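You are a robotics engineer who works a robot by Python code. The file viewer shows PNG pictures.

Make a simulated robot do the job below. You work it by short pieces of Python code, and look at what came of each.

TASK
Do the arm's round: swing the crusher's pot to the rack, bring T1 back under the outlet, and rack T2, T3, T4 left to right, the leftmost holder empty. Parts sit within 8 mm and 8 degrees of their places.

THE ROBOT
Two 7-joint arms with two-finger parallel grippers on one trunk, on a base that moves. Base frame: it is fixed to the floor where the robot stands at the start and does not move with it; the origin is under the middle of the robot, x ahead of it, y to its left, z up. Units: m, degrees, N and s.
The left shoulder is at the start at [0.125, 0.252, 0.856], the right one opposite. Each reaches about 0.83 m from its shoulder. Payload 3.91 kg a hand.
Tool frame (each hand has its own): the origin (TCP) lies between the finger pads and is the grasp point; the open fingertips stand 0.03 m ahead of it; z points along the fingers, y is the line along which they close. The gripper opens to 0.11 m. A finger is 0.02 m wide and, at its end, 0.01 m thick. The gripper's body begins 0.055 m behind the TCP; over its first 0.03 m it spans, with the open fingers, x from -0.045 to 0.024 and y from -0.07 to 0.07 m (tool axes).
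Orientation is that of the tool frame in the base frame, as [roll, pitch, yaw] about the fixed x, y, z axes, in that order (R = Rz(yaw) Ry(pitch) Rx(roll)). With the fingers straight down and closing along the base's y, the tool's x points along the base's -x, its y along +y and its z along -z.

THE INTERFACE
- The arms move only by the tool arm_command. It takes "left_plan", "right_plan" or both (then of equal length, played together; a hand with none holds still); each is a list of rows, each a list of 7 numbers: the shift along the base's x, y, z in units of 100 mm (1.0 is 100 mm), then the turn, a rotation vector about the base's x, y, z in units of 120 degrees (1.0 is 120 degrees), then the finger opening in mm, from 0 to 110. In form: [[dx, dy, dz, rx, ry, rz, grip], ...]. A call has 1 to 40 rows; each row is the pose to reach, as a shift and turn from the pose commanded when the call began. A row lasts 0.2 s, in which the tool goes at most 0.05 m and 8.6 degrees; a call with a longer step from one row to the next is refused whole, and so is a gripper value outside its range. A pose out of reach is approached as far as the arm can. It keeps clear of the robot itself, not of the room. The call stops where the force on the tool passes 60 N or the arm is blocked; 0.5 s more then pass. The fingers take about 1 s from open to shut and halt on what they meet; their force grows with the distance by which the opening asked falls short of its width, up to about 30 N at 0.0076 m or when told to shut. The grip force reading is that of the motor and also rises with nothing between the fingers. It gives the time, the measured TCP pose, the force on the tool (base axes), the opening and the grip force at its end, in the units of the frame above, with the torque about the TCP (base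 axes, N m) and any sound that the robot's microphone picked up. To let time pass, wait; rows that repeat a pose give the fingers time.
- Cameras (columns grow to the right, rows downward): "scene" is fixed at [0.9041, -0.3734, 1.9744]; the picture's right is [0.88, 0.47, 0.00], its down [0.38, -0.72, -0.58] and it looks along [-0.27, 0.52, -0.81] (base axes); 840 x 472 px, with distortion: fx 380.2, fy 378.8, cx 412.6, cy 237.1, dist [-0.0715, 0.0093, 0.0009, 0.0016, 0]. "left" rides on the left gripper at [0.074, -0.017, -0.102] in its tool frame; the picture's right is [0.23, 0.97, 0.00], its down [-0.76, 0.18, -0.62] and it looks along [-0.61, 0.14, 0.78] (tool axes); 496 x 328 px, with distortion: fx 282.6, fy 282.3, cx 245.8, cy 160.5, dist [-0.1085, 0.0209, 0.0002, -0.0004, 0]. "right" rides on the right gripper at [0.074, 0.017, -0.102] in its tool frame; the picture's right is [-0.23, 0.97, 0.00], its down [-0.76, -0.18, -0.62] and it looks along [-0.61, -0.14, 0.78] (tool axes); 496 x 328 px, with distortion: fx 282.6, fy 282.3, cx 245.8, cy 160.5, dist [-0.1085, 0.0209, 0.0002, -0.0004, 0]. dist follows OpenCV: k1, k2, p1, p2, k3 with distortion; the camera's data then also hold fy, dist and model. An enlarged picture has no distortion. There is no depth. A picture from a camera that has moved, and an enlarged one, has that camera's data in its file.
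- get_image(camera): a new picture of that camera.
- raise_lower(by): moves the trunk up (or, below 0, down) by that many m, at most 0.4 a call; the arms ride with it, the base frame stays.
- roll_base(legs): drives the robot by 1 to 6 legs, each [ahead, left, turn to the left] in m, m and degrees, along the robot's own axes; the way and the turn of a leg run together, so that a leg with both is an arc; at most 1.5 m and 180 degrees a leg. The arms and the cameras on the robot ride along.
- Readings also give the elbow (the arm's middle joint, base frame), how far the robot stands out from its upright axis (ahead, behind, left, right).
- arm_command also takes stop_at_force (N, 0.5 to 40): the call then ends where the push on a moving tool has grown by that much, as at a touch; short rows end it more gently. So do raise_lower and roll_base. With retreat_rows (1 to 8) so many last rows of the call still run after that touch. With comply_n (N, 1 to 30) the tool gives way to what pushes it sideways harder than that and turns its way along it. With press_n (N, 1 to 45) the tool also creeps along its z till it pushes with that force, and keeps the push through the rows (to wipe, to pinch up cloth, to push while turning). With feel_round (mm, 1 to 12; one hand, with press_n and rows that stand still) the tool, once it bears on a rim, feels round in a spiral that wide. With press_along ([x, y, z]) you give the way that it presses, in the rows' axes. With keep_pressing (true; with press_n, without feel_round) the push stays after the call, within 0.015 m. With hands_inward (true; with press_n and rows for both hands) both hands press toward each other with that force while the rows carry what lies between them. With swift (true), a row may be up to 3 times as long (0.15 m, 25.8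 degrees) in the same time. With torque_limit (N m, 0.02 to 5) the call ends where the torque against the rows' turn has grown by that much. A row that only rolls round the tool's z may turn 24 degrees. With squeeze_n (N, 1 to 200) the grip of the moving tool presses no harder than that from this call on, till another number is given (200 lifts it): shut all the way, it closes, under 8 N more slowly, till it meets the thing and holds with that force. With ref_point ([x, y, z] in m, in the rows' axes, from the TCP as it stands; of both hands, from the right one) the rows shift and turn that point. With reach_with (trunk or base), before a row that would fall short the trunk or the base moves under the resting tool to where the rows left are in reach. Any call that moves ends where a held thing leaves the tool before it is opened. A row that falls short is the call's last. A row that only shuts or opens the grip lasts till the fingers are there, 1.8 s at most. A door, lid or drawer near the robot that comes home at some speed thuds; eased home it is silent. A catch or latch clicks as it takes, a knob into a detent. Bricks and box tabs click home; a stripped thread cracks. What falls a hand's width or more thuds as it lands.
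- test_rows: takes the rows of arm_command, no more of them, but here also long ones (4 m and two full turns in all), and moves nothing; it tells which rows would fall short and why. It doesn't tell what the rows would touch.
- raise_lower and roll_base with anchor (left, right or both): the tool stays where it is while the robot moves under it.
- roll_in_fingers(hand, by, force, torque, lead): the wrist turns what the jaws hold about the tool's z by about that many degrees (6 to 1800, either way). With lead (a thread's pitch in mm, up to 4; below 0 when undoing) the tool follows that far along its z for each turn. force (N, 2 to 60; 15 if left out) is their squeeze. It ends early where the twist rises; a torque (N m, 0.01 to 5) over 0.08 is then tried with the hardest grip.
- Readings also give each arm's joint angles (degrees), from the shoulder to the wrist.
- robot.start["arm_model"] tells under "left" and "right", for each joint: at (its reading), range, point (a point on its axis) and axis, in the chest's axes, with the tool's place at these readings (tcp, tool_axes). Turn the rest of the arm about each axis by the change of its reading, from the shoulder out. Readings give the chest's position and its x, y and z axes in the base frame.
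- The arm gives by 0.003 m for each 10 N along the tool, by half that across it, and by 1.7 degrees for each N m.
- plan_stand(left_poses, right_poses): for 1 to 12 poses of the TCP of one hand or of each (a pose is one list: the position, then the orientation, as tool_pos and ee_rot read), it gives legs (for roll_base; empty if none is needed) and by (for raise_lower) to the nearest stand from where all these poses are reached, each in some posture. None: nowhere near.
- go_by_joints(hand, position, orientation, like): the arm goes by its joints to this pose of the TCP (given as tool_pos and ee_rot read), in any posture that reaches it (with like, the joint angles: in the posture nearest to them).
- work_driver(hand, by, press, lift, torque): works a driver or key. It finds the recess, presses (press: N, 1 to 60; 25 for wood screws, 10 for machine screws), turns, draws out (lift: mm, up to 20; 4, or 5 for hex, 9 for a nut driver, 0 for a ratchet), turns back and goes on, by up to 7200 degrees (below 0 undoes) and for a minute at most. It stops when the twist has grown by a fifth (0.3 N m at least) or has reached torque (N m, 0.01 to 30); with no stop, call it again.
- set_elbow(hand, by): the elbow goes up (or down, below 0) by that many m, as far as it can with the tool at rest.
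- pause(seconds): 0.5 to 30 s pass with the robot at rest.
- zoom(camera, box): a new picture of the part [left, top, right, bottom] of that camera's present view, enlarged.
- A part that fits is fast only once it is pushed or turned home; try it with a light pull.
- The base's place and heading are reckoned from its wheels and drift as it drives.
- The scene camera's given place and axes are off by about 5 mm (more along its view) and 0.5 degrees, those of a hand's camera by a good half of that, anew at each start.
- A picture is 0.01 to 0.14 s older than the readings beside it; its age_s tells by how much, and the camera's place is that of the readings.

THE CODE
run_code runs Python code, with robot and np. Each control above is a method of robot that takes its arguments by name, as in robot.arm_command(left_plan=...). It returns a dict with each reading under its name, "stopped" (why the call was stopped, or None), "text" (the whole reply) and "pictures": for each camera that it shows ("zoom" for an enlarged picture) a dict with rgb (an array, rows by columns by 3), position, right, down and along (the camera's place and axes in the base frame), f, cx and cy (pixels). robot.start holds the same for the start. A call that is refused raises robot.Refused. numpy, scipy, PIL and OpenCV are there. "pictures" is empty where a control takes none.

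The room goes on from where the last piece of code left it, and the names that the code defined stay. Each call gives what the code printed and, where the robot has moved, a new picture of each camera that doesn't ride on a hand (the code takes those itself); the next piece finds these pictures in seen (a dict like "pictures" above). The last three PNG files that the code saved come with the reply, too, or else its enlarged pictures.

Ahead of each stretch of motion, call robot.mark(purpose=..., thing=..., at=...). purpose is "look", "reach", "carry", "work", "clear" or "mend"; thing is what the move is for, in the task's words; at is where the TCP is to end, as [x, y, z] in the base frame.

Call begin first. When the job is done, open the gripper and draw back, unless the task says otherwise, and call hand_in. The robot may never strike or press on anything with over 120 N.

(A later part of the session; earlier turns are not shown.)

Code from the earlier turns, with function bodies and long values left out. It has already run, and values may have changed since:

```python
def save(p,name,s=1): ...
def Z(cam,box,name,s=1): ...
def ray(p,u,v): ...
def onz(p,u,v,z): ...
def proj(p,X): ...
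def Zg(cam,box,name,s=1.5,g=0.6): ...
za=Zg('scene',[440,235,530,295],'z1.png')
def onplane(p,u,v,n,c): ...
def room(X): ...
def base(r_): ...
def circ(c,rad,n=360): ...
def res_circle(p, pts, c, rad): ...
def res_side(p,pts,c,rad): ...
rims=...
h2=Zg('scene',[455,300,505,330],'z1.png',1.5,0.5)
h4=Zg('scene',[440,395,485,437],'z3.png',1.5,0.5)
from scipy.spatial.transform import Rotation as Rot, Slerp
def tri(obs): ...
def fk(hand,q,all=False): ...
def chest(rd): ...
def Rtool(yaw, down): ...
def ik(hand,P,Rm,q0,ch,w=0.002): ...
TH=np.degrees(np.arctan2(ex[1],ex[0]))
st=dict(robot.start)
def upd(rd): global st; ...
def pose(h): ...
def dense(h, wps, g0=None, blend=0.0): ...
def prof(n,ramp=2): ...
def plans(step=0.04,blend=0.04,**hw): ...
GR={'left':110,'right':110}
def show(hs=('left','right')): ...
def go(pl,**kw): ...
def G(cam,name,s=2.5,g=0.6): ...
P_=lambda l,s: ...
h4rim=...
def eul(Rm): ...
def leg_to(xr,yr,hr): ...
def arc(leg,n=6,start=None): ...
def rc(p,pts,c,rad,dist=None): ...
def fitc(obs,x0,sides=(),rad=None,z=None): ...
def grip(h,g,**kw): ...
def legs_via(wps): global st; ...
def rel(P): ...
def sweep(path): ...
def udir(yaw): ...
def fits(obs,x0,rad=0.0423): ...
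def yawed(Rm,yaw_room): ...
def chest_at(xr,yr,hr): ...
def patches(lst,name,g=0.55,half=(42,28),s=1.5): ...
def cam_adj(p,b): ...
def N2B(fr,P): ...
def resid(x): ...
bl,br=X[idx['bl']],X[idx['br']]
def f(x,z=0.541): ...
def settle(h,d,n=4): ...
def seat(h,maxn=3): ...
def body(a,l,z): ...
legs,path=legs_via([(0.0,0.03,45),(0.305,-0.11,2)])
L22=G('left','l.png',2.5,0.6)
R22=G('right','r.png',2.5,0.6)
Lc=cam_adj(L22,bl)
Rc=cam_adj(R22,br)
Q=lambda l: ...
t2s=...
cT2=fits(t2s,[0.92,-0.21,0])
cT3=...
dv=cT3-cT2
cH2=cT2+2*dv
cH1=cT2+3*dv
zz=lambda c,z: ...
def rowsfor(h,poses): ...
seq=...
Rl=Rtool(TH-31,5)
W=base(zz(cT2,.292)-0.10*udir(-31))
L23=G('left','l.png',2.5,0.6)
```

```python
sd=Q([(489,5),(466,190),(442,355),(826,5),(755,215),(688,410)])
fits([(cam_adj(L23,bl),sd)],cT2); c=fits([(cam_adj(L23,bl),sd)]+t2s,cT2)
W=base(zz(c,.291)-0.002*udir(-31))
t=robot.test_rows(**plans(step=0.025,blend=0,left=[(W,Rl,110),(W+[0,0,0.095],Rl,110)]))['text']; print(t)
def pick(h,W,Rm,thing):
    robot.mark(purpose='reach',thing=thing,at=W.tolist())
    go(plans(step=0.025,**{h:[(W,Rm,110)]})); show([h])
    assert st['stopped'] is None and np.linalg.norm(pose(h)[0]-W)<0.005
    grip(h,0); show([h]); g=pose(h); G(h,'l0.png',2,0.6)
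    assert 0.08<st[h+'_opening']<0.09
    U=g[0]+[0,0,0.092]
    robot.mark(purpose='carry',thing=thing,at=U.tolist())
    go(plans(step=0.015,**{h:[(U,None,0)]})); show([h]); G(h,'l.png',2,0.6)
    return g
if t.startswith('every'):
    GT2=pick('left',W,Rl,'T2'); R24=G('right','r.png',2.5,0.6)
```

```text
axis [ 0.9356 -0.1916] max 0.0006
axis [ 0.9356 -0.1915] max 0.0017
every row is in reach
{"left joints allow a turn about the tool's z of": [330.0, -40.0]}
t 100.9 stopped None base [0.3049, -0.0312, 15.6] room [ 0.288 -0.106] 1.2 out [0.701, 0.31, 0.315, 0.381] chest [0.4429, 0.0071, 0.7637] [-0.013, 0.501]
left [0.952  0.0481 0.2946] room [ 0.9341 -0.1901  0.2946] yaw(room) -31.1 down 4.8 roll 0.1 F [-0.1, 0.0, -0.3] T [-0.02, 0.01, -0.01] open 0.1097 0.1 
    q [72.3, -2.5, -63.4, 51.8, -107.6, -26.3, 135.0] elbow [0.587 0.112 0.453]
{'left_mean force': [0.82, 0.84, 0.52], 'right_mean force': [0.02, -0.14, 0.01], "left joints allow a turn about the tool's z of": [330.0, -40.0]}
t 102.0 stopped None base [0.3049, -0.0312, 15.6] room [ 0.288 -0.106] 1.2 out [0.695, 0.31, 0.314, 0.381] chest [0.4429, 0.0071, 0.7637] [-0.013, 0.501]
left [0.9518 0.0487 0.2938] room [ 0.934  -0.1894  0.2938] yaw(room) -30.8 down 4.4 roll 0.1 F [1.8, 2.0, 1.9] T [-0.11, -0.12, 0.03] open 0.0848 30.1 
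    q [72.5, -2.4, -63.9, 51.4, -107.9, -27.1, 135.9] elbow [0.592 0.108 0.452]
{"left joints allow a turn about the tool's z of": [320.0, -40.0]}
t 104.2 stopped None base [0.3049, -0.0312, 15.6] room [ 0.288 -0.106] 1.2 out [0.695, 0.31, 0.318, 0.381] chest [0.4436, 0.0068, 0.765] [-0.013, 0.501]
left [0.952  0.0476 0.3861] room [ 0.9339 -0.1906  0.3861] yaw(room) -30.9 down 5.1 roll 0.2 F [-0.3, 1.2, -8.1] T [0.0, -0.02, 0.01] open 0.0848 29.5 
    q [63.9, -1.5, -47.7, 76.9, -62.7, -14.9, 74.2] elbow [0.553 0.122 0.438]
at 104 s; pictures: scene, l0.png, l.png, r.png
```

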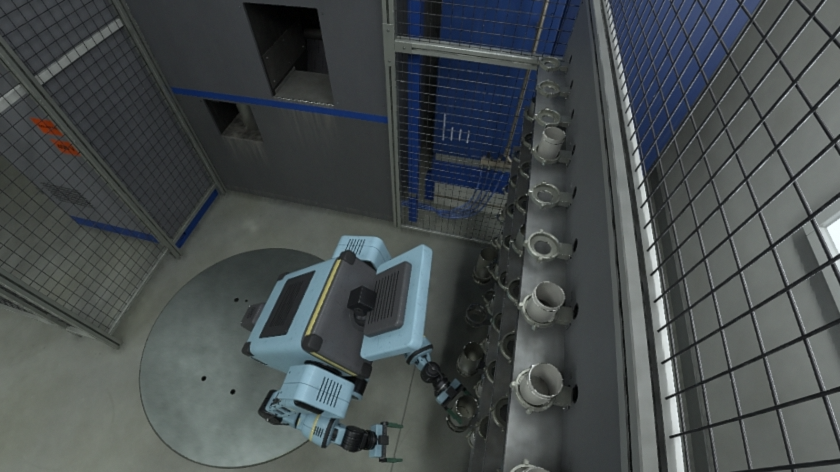

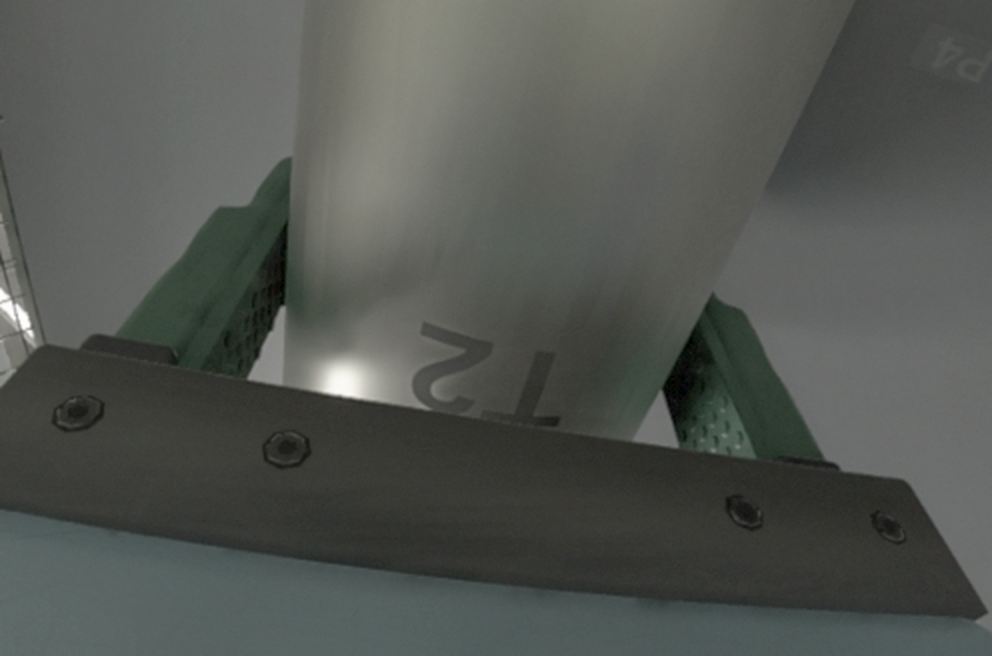

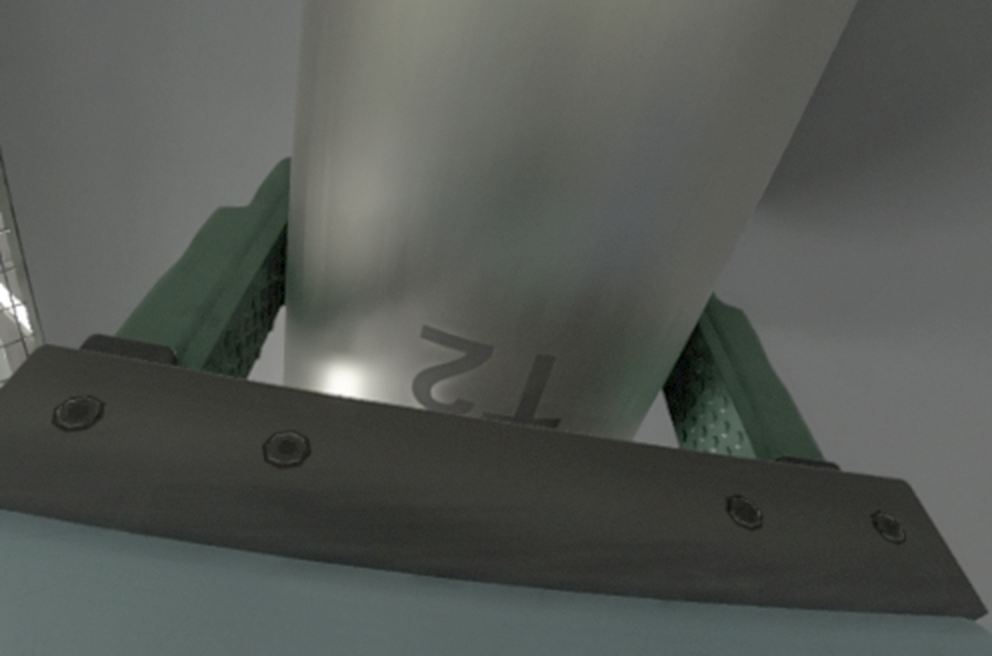

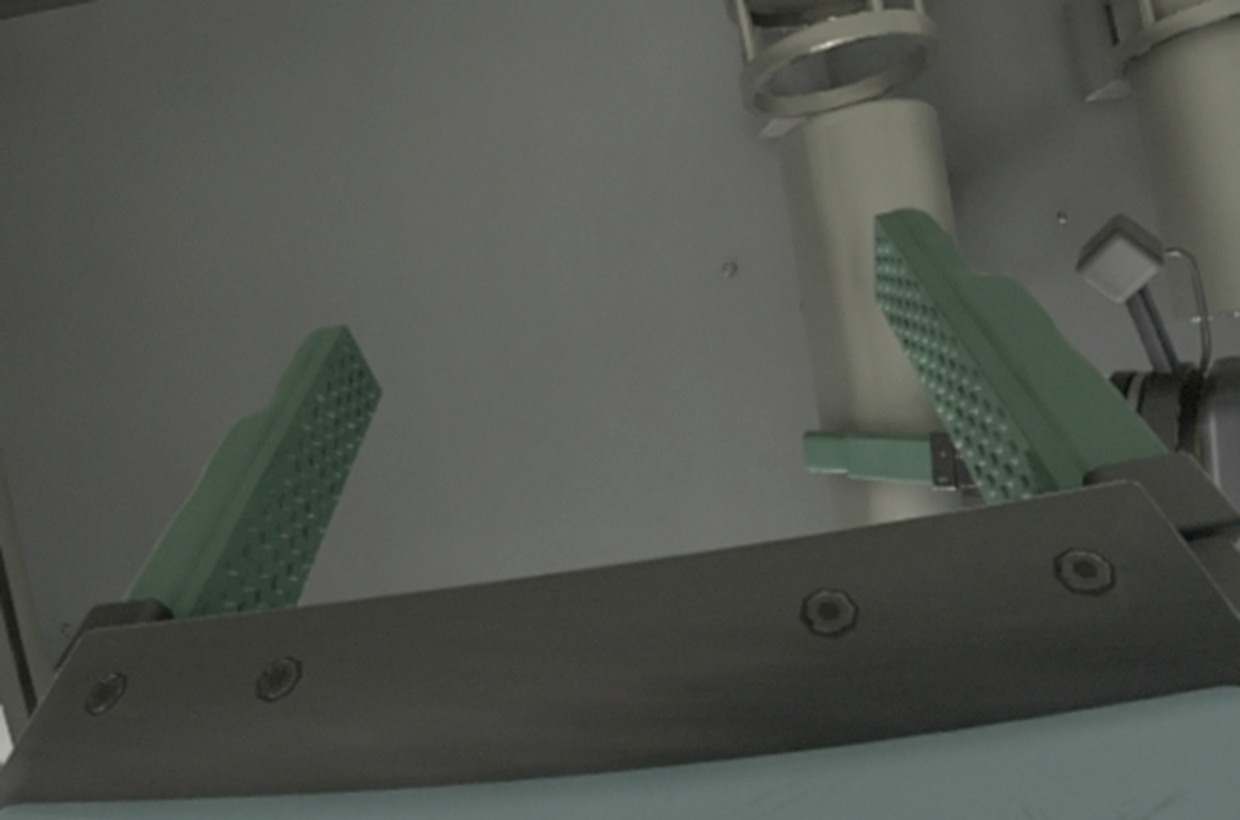

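```python
Rl=pose('left')[1]
H2o=np.array([0.912,0.307,0.382])
wp=[(base([0.80,-0.09,0.388]),yawed(Rl,-24),0),(base([0.785,0.19,0.388]),yawed(Rl,6),0),(base(H2o),yawed(Rl,17),0)]
pl=plans(step=0.035,blend=0.07,left=wp); t=robot.test_rows(**pl)['text']; print(t,len(pl['left_plan']))
if t.startswith('every'):
    robot.mark(purpose='carry',thing="T2",at=base(zz(H2o,0.294)).tolist())
    go(pl); show(['left'])
    k1=Zg('scene',[448,285,513,335],'z1.png',1.5,0.55); G('left','l.png',2,0.6)
```

```text
every row is in reach 20
{"left joints allow a turn about the tool's z of": [300.0, -220.0]}
t 108.6 stopped None base [0.3049, -0.0312, 15.6] room [ 0.288 -0.106] 1.2 out [0.676, 0.31, 0.488, 0.381] chest [0.4434, 0.0071, 0.7653] [-0.013, 0.501]
left [0.8084 0.5239 0.3815] room [0.9133 0.3065 0.3815] yaw(room) 17.2 down 5.1 roll 0.2 F [0.2, -0.1, -9.0] T [0.01, 0.03, -0.02] open 0.0848 30.0 
    q [42.1, 30.5, -13.9, 96.9, -63.0, -31.1, 94.0] elbow [0.434 0.309 0.459]
at 109 s; pictures: scene, z1.png, l.png
```

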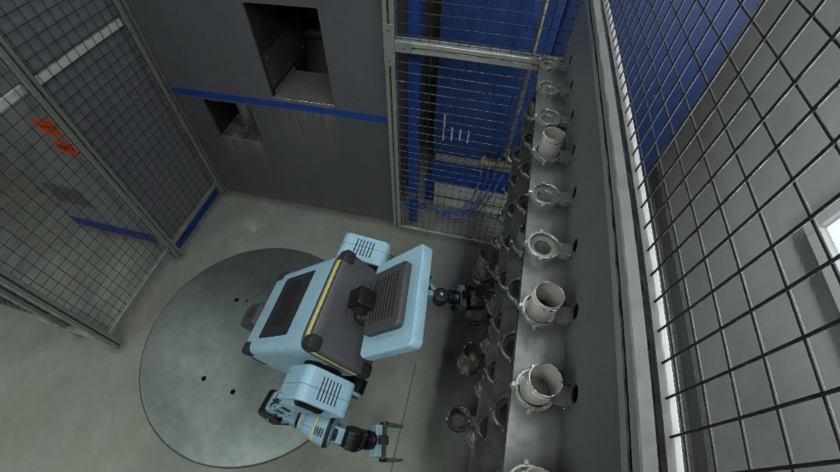

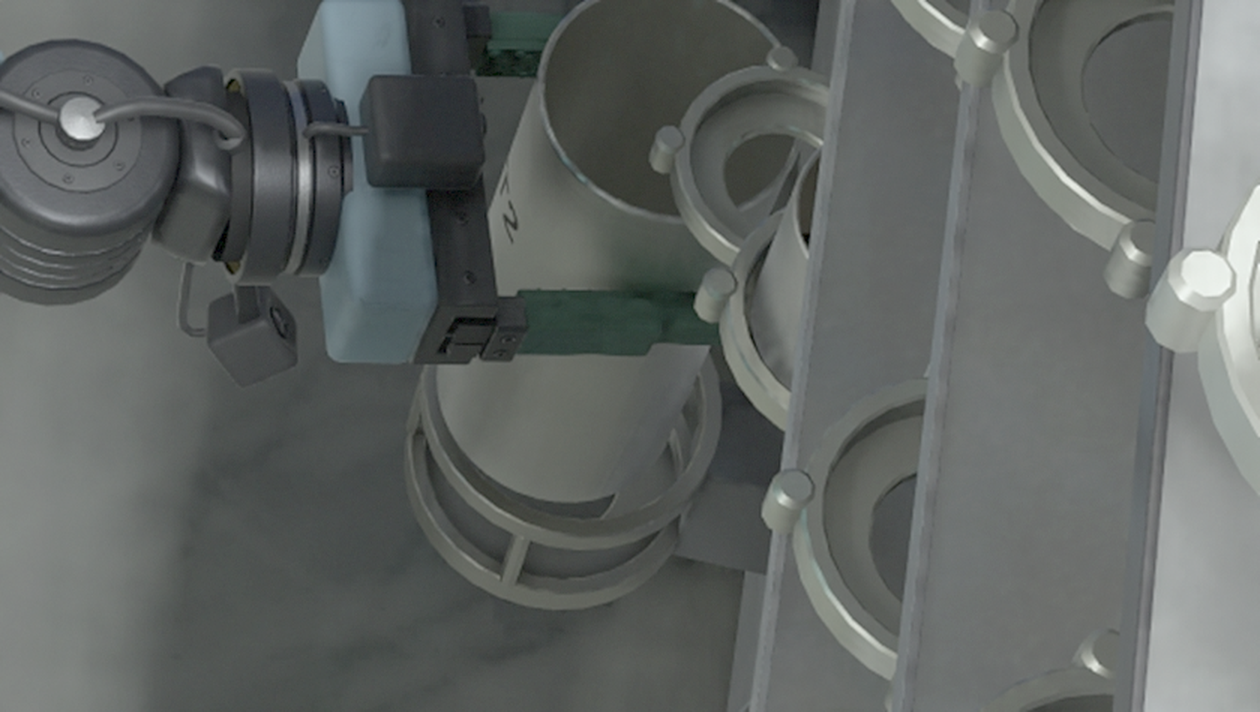

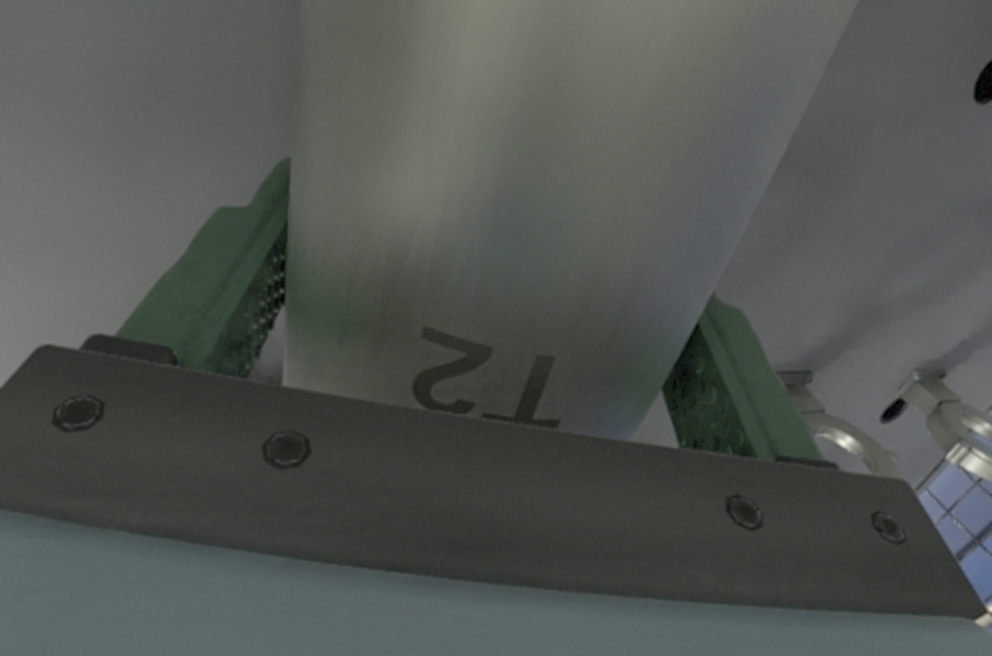

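```python
p=room(pose('left')[0])
b,_=fitc([(k1,P_([(436,385),(447,430),(480,472),(525,495),(570,503),(612,495),(665,452)],1.5))],[*base([0.907,0.27,0.214]),0.043],z=p[2]-0.168,rad=0.042)
a,_=fitc([(k1,P_([(585,0),(555,27),(539,85),(555,150),(610,200),(675,220),(735,0),(775,45)],1.5))],[*base([0.907,0.27,0.446]),0.043],z=p[2]+0.064,rad=0.0428)
r_,_=fitc([(k1,P_([(420,400),(440,455),(490,510),(545,532),(590,535),(660,508),(705,460),(721,400)],1.5))],[*base([0.907,0.27,0.196]),0.053],z=0.196,rad=0.053)
print(room(r_)-room(b))
```

```text
room [0.9009 0.2621 0.2135] r 0.0420 rms 0.0005 max 0.0010
room [0.9067 0.2599 0.4455] r 0.0428 rms 0.0008 max 0.0018
room [0.9065 0.2704 0.196 ] r 0.0530 rms 0.0010 max 0.0021
[ 0.0055  0.0083 -0.0175]
at 109 s; pictures: none, as the robot has not moved
```

```python
def pitched(Rm,deg): return Rot.from_rotvec(Rm[:,1]*np.radians(deg)).as_matrix()@Rm
Rl=pitched(pose('left')[1],-1.0); print('down',-np.degrees(np.arcsin(Rl[2,2])))
q=p+[0.003,0.0078,0]
go(plans(step=0.01,blend=0.003,left=[(base(zz(q,0.378)),Rl,0),(base(zz(q,0.293)),Rl,0)]),stop_at_force=9); show(['left'])
if abs(pose('left')[0][2]-0.294)<0.005: seat('left',2)
k2=Zg('scene',[448,285,513,335],'z1.png',1.5,0.55)
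```

```text
down 4.094744201079377
{"left joints allow a turn about the tool's z of": [340.0, -40.0]}
t 112.9 stopped None base [0.3049, -0.0312, 15.6] room [ 0.288 -0.106] 1.2 out [0.679, 0.31, 0.466, 0.381] chest [0.4432, 0.0069, 0.7654] [-0.013, 0.501]
left [0.8094 0.5322 0.294 ] room [0.9163 0.3143 0.294 ] yaw(room) 17.1 down 3.9 roll 0.3 F [-1.3, 0.0, -4.5] T [-0.07, -0.02, 0.0] open 0.0848 29.8 
    q [47.4, 26.7, -19.4, 75.0, -95.0, -31.4, 128.0] elbow [0.46  0.29  0.447]
{"left joints allow a turn about the tool's z of": [340.0, -40.0]}
[0.9152 0.3156 0.2935] [-2.4, 0.6, 3.7]
at 113 s; pictures: scene, z1.png
```

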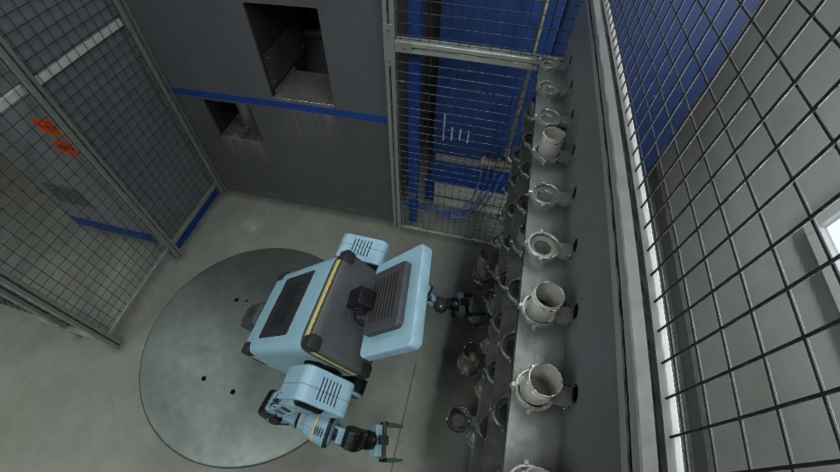

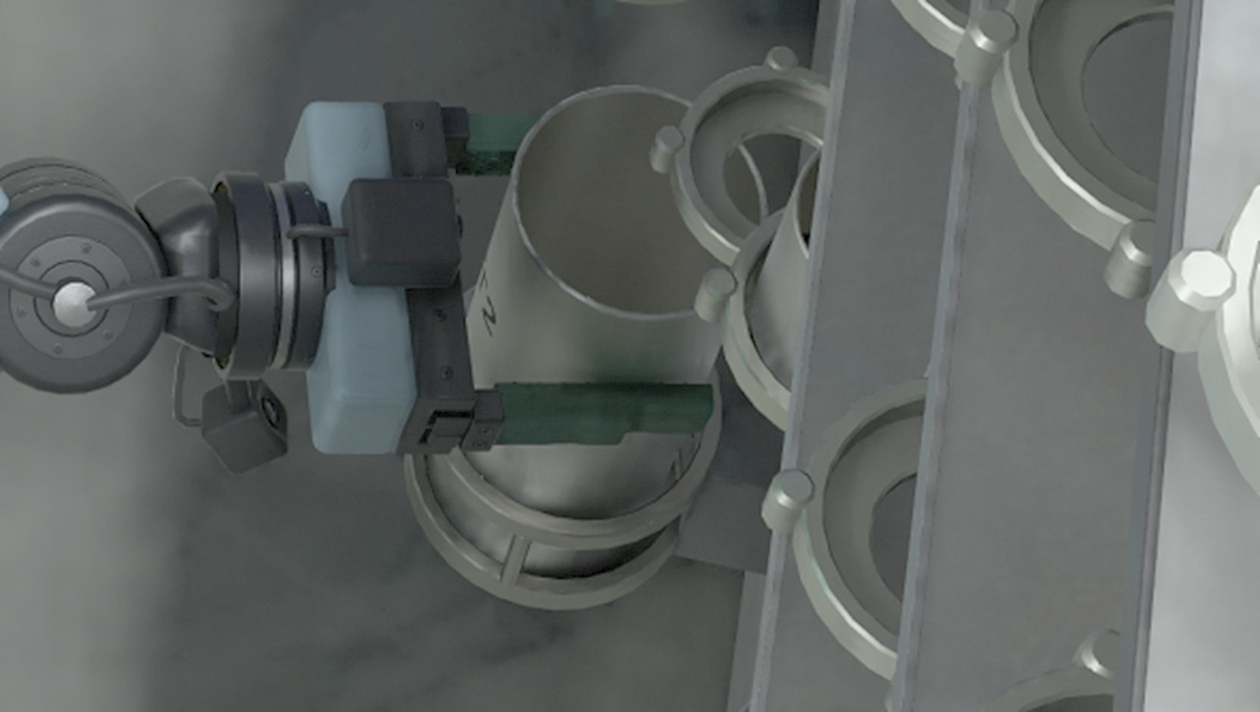

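```python
p=room(pose('left')[0]); H1o=np.array([0.906,0.570,0.292]); Rl=Rtool(TH+35,5)
wp=[(base(p-0.15*udir(17)+[0,0,0.003]),None,110),(base([0.775,0.45,0.296]),Rtool(TH+30,5),110),(base(H1o-0.10*udir(35)+[0,0,0.003]),Rl,110)]
GR['left']=110
t=robot.test_rows(**plans(step=0.035,left=wp+[(base(H1o),Rl,110),(base(H1o+[0,0,0.09]),Rl,110)]))['text']; print(t)
if t.startswith('every'):
    robot.mark(purpose='clear',thing="T2",at=wp[0][0].tolist())
    grip('left',110)
    robot.mark(purpose='reach',thing="T4",at=base(H1o).tolist())
    go(plans(step=0.035,blend=0.045,left=wp)); show(['left'])
    L25=G('left','l.png',2.5,0.6); k3=Zg('scene',[448,285,513,335],'z1.png',1.5,0.55)
```

```text
every row is in reach
{'left_mean force': [-0.45, 0.31, -0.54], 'right_mean force': [0.01, 0.0, -0.02], "left joints allow a turn about the tool's z of": [340.0, -40.0]}
{"left joints allow a turn about the tool's z of": [310.0, -30.0]}
t 118.4 stopped None base [0.3049, -0.0312, 15.6] room [ 0.288 -0.106] 1.2 out [0.609, 0.31, 0.678, 0.381] chest [0.4436, 0.0075, 0.7646] [-0.014, 0.501]
left [0.6702 0.7004 0.2908] room [0.8233 0.5118 0.2908] yaw(room) 35.0 down 4.9 roll 0.2 F [-0.3, -0.1, -0.5] T [-0.04, -0.01, -0.01] open 0.1097 0.1 
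    q [38.5, 37.4, -8.4, 69.3, -88.9, -35.9, 138.5] elbow [0.423 0.348 0.482]
at 118 s; pictures: scene, l.png, z1.png
```

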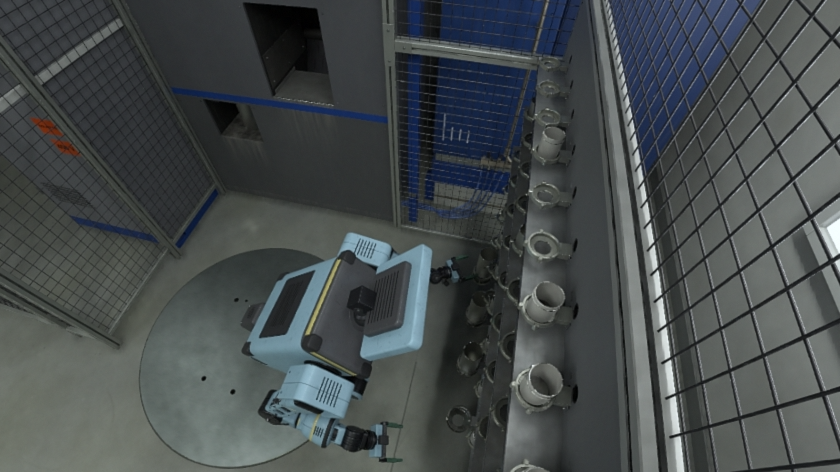

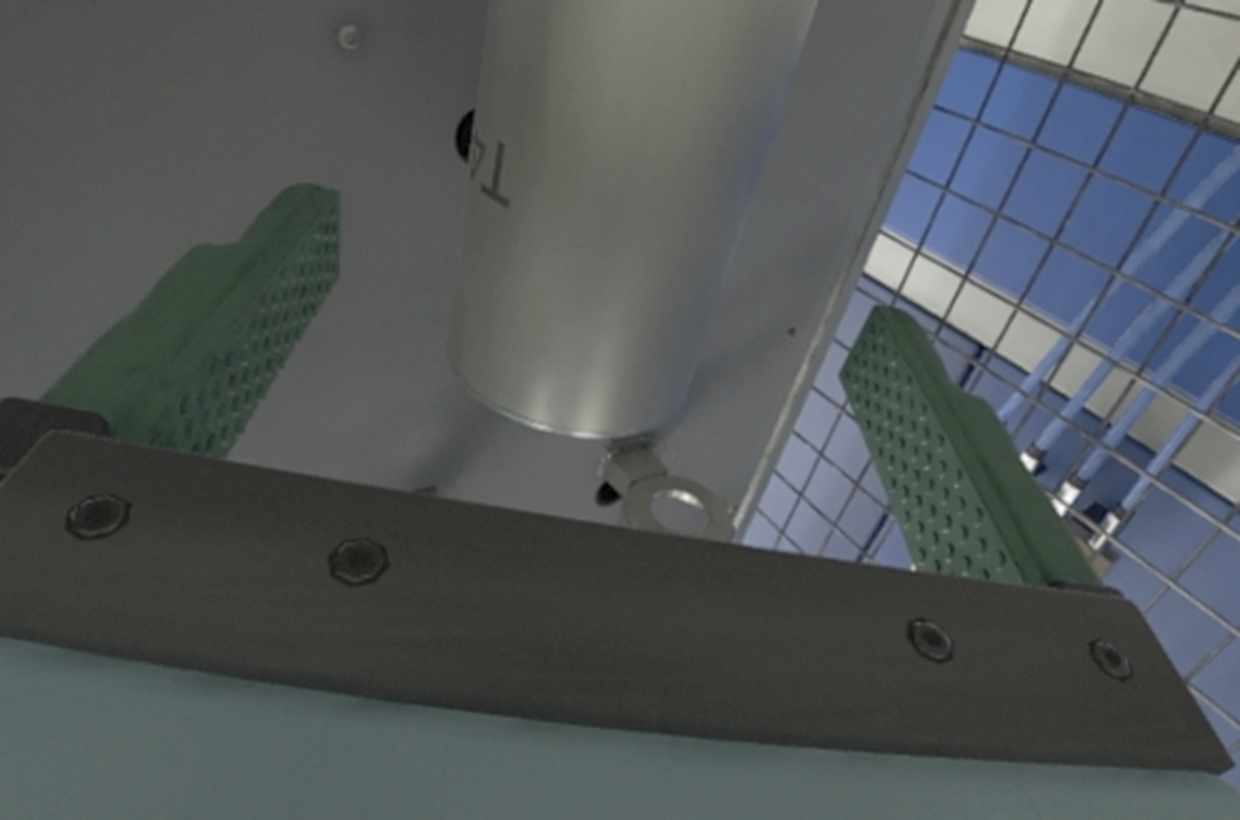

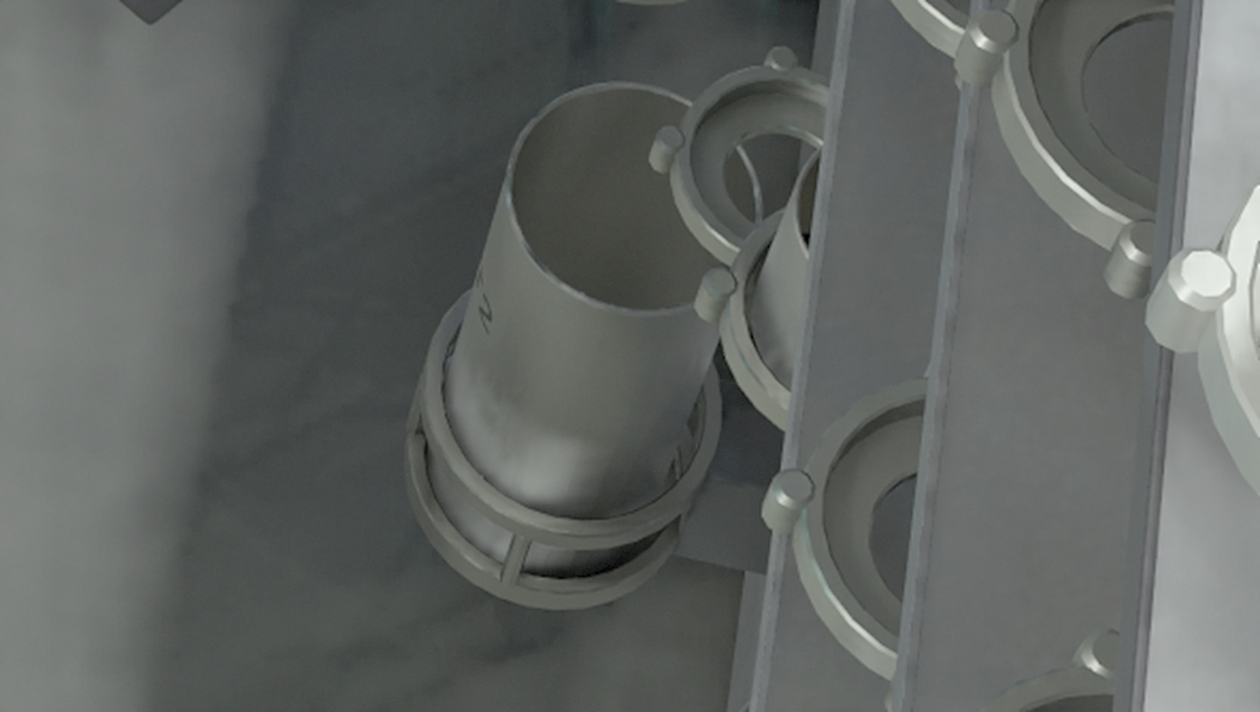

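```python
sd=Q([(490,5),(476,110),(468,165),(451,335),(818,5),(755,195),(692,385)])
fits([(cam_adj(L25,bl),sd)],H1o); c=fits([(cam_adj(L25,bl),sd)],H1o,rad=0.0416)
assert np.linalg.norm(c[:2]-H1o[:2])<0.008
Rl=Rtool(TH+36,5); W=base(zz(c,.291)-0.003*udir(36))
t=robot.test_rows(**plans(step=0.025,blend=0,left=[(W,Rl,110),(W+[0,0,0.095],Rl,110)]))['text']; print(t)
if t.startswith('every'):
    GT4=pick('left',W,Rl,'T4'); k4=Zg('scene',[450,235,520,290],'z1.png',1.5,0.55)
```

```text
axis [0.9127 0.572 ] max 0.0006
axis [0.91   0.5698] max 0.0006
every row is in reach
{"left joints allow a turn about the tool's z of": [350.0, -10.0]}
t 120.2 stopped None base [0.3049, -0.0312, 15.6] room [ 0.288 -0.106] 1.2 out [0.696, 0.31, 0.732, 0.381] chest [0.4436, 0.0075, 0.7646] [-0.014, 0.501]
left [0.7375 0.7768 0.2913] room [0.9075 0.5691 0.2913] yaw(room) 36.0 down 5.2 roll -0.1 F [-0.6, -0.4, -0.7] T [0.0, 0.03, -0.03] open 0.1097 0.1 
    q [64.9, 37.2, -22.3, 37.4, -102.3, -32.1, 159.0] elbow [0.541 0.346 0.498]
{'left_mean force': [-1.21, 0.68, 1.48], 'right_mean force': [-0.1, -0.16, -0.23], "left joints allow a turn about the tool's z of": [350.0, -10.0]}
t 121.3 stopped None base [0.3049, -0.0312, 15.6] room [ 0.288 -0.106] 1.2 out [0.689, 0.31, 0.723, 0.381] chest [0.4435, 0.0074, 0.7646] [-0.014, 0.501]
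left [0.7379 0.7779 0.2923] room [0.9081 0.57   0.2923] yaw(room) 36.0 down 5.1 roll 0.0 F [-1.6, 0.9, 2.7] T [0.02, 0.04, -0.01] open 0.0847 29.8 
    q [64.9, 37.2, -22.1, 37.5, -102.1, -32.2, 158.8] elbow [0.54  0.342 0.497]
{"left joints allow a turn about the tool's z of": [320.0, -310.0]}
t 123.7 stopped None base [0.3049, -0.0312, 15.6] room [ 0.288 -0.106] 1.2 out [0.689, 0.31, 0.72, 0.381] chest [0.444, 0.0065, 0.7656] [-0.014, 0.501]
left [0.7386 0.7753 0.3815] room [0.9082 0.5673 0.3815] yaw(room) 36.1 down 5.3 roll -0.0 F [-0.8, 0.3, -8.7] T [-0.03, 0.04, -0.03] open 0.0846 29.9 
    q [50.9, 40.0, -1.4, 68.2, -69.6, -23.0, 114.9] elbow [0.476 0.361 0.498]
at 124 s; pictures: scene, l0.png, l.png, z1.png
```

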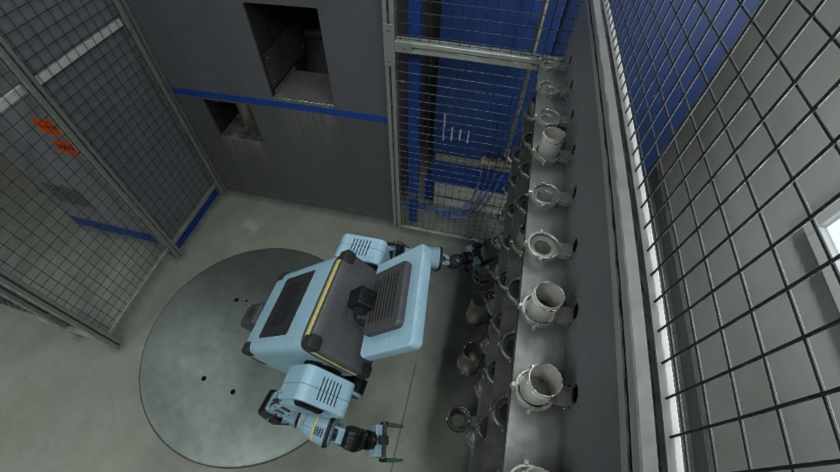

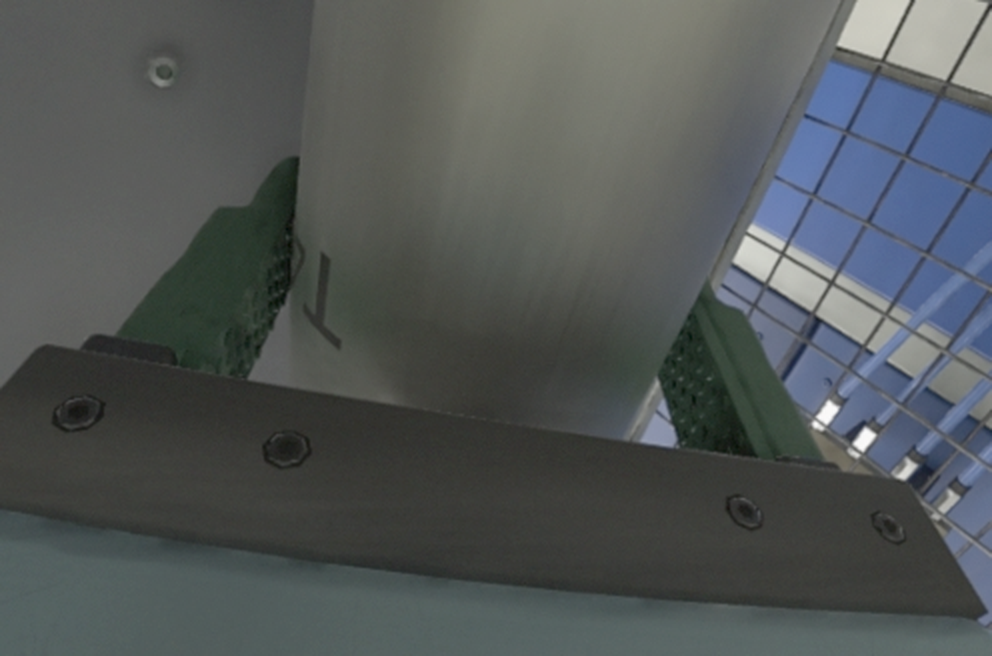

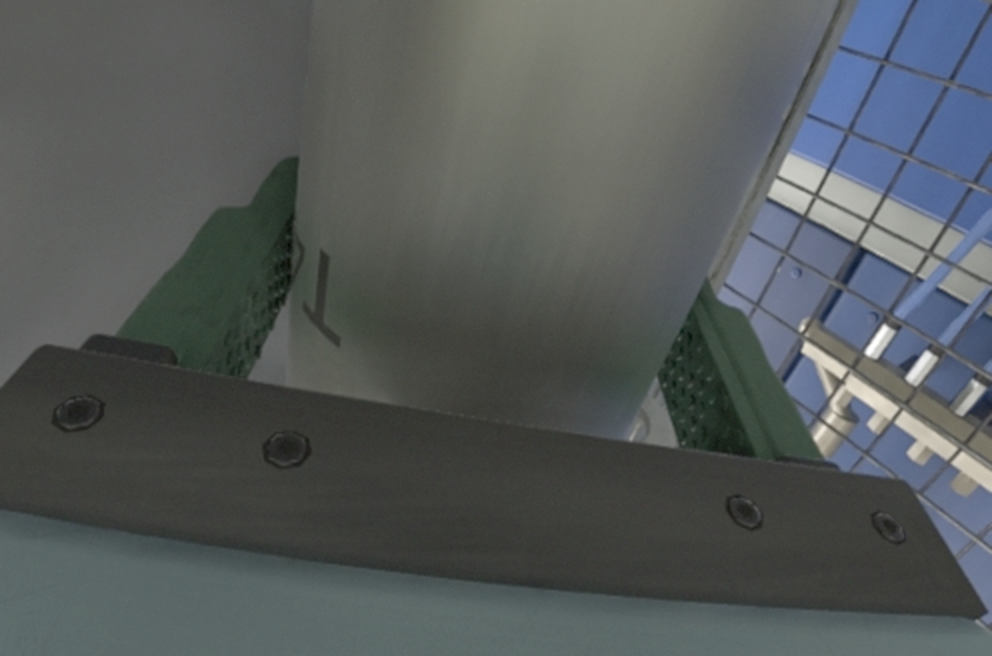

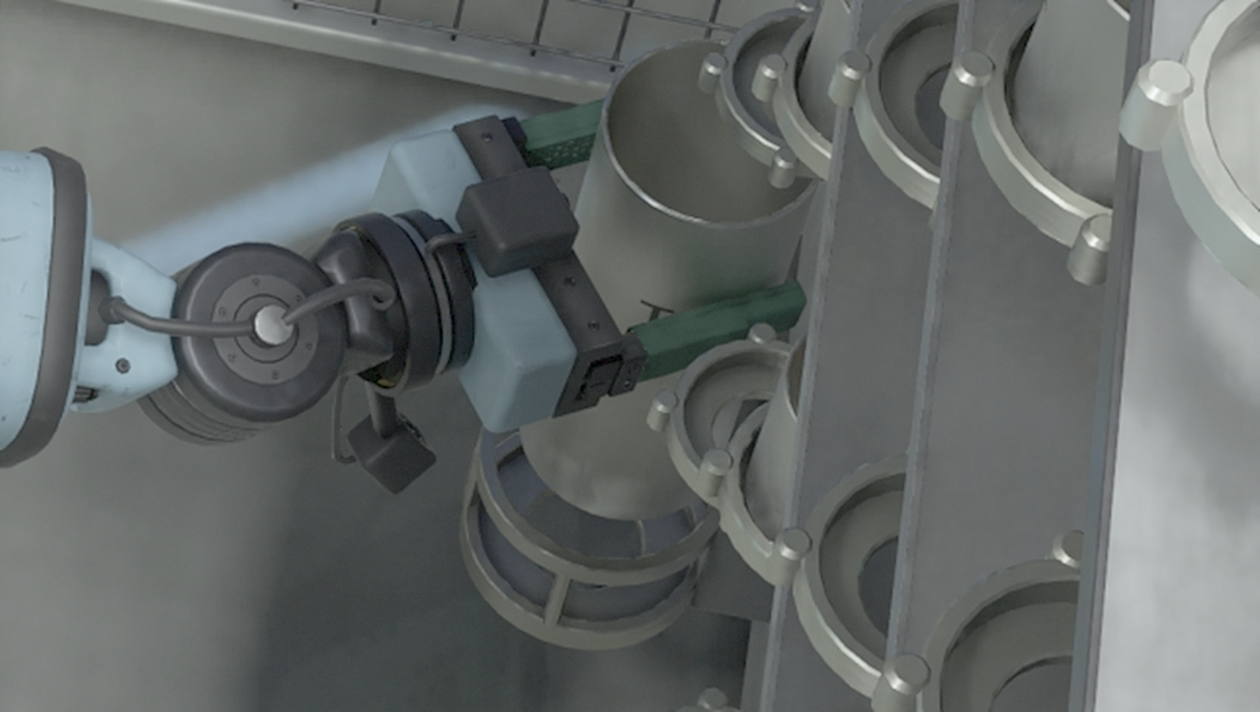

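```python
Rl=pose('left')[1]
H4o=np.array([0.932,-0.1895,0.380])
wp=[(base([0.77,0.46,0.388]),yawed(Rl,28),0),(base([0.785,-0.075,0.388]),yawed(Rl,-24),0),(base(H4o),yawed(Rl,-32),0)]
pl=plans(step=0.038,blend=0.08,left=wp); t=robot.test_rows(**pl)['text']; print(t,len(pl['left_plan']))
if t.startswith('every'):
    robot.mark(purpose='carry',thing="T4",at=base(zz(H4o,0.292)).tolist())
    go(pl); show(['left'])
    k5=Zg('scene',[435,388,495,440],'z1.png',1.5,0.55); k6=Zg('right',[280,0,400,80],'z2.png',2.5,0.6)
```

```text
every row is in reach 26
{"left joints allow a turn about the tool's z of": [320.0, -60.0]}
t 129.5 stopped None base [0.3049, -0.0312, 15.6] room [ 0.288 -0.106] 1.2 out [0.693, 0.31, 0.318, 0.381] chest [0.4443, 0.0067, 0.7646] [-0.014, 0.501]
left [0.9501 0.0476 0.3813] room [ 0.9321 -0.1901  0.3813] yaw(room) -32.0 down 5.3 roll 0.1 F [0.1, -0.8, -8.1] T [0.03, 0.07, 0.0] open 0.0846 29.8 
    q [63.0, -1.5, -46.5, 77.1, -60.8, -12.7, 71.3] elbow [0.545 0.123 0.434]
at 129 s; pictures: scene, z1.png, z2.png
```

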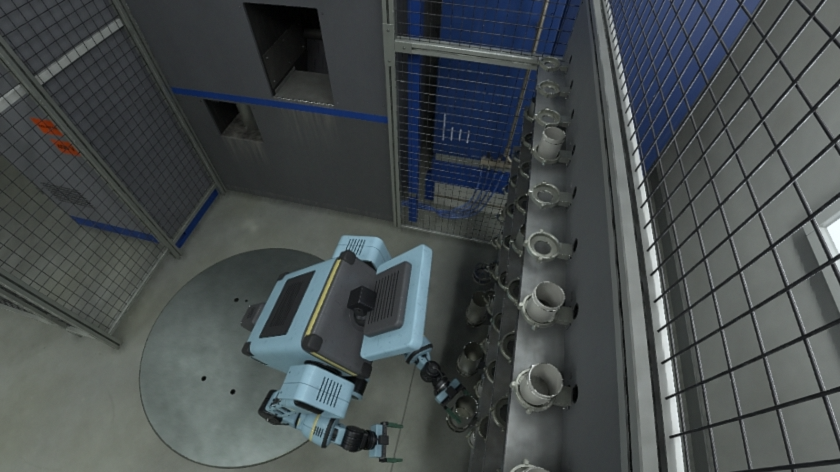

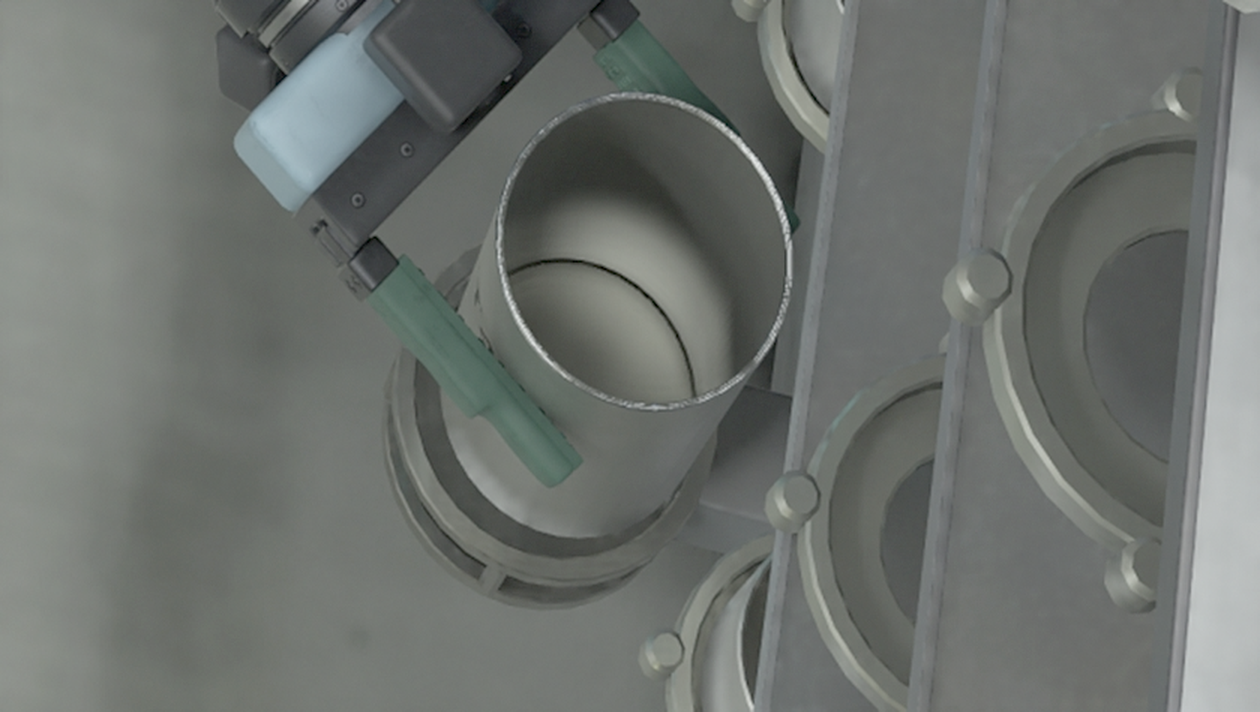

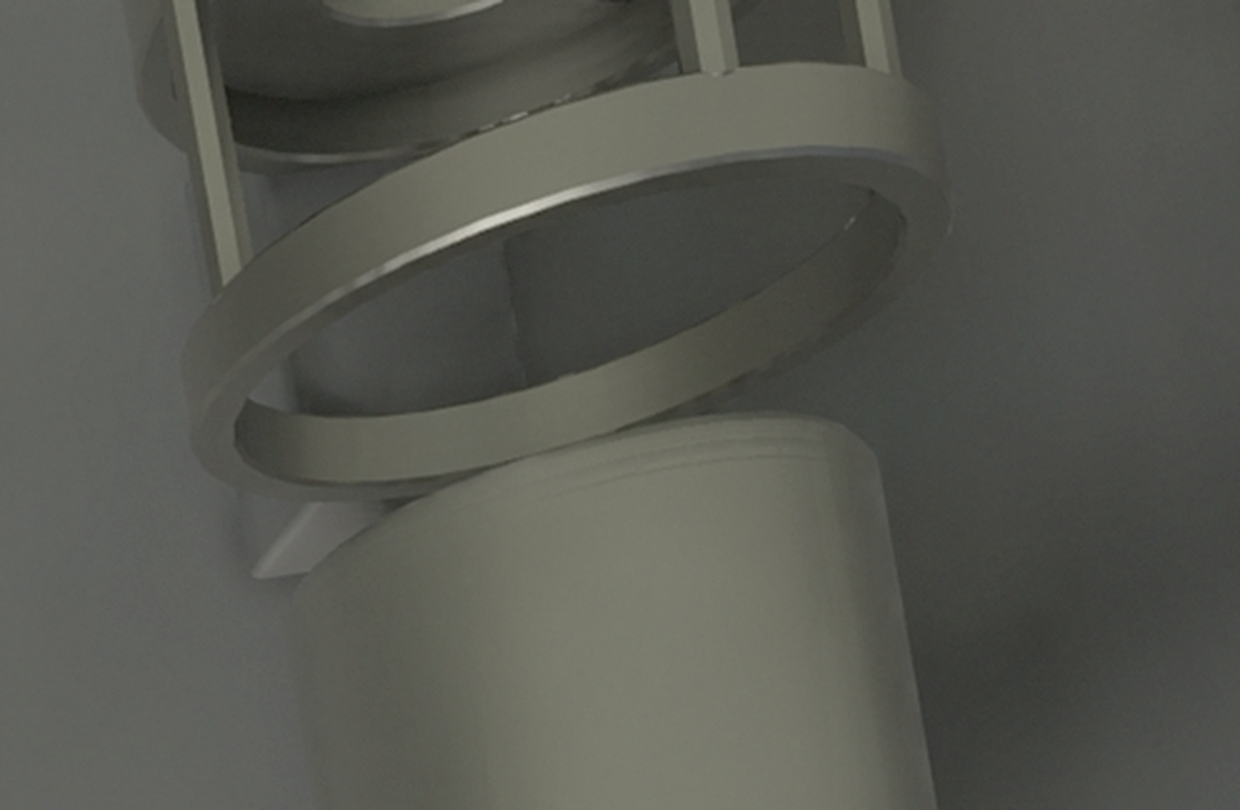

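```python
p=room(pose('left')[0])
b,_=fitc([(k5,P_([(441,400),(452,452),(485,500),(530,528),(580,538),(630,527),(668,500)],1.5))],[*base([0.907,-0.24,0.214]),0.043],z=p[2]-0.166,rad=0.042)
r_,_=fitc([(k5,P_([(402,350),(395,420),(420,500),(480,560),(570,583),(650,560),(700,500),(717,440)],1.5))],[*base([0.907,-0.24,0.196]),0.053],z=0.196,rad=0.053)
d=room(r_)-room(b); print(d)
assert np.linalg.norm(d[:2])<0.005
q=p+[d[0],d[1],0]
go(plans(step=0.01,blend=0.003,left=[(base(zz(q,0.372)),None,0),(base(zz(q,0.2915)),None,0)]),stop_at_force=9); show(['left'])
if abs(pose('left')[0][2]-0.292)<0.006: seat('left',3)
k7=Zg('scene',[435,388,495,440],'z1.png',1.5,0.55); k8=Zg('right',[280,0,400,80],'z2.png',2.5,0.6)
```

```text
room [ 0.9105 -0.2399  0.2153] r 0.0420 rms 0.0005 max 0.0008
room [ 0.908  -0.2402  0.196 ] r 0.0530 rms 0.0006 max 0.0011
[-0.0025 -0.0003 -0.0193]
{"left joints allow a turn about the tool's z of": [330.0, -40.0]}
t 133.9 stopped None base [0.3049, -0.0312, 15.6] room [ 0.288 -0.106] 1.2 out [0.692, 0.31, 0.315, 0.381] chest [0.4442, 0.0066, 0.765] [-0.014, 0.501]
left [0.9473 0.0485 0.2925] room [ 0.9296 -0.1885  0.2925] yaw(room) -32.1 down 5.2 roll 0.1 F [-0.1, -0.7, -6.6] T [-0.01, 0.03, 0.0] open 0.0846 30.4 
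    q [72.6, -1.3, -64.9, 52.9, -106.4, -25.9, 135.1] elbow [0.589 0.115 0.455]
{"left joints allow a turn about the tool's z of": [330.0, -30.0]}
[ 0.9302 -0.1897  0.2909] [0.1, 2.2, 1.9]
at 134 s; pictures: scene, z1.png, z2.png
```

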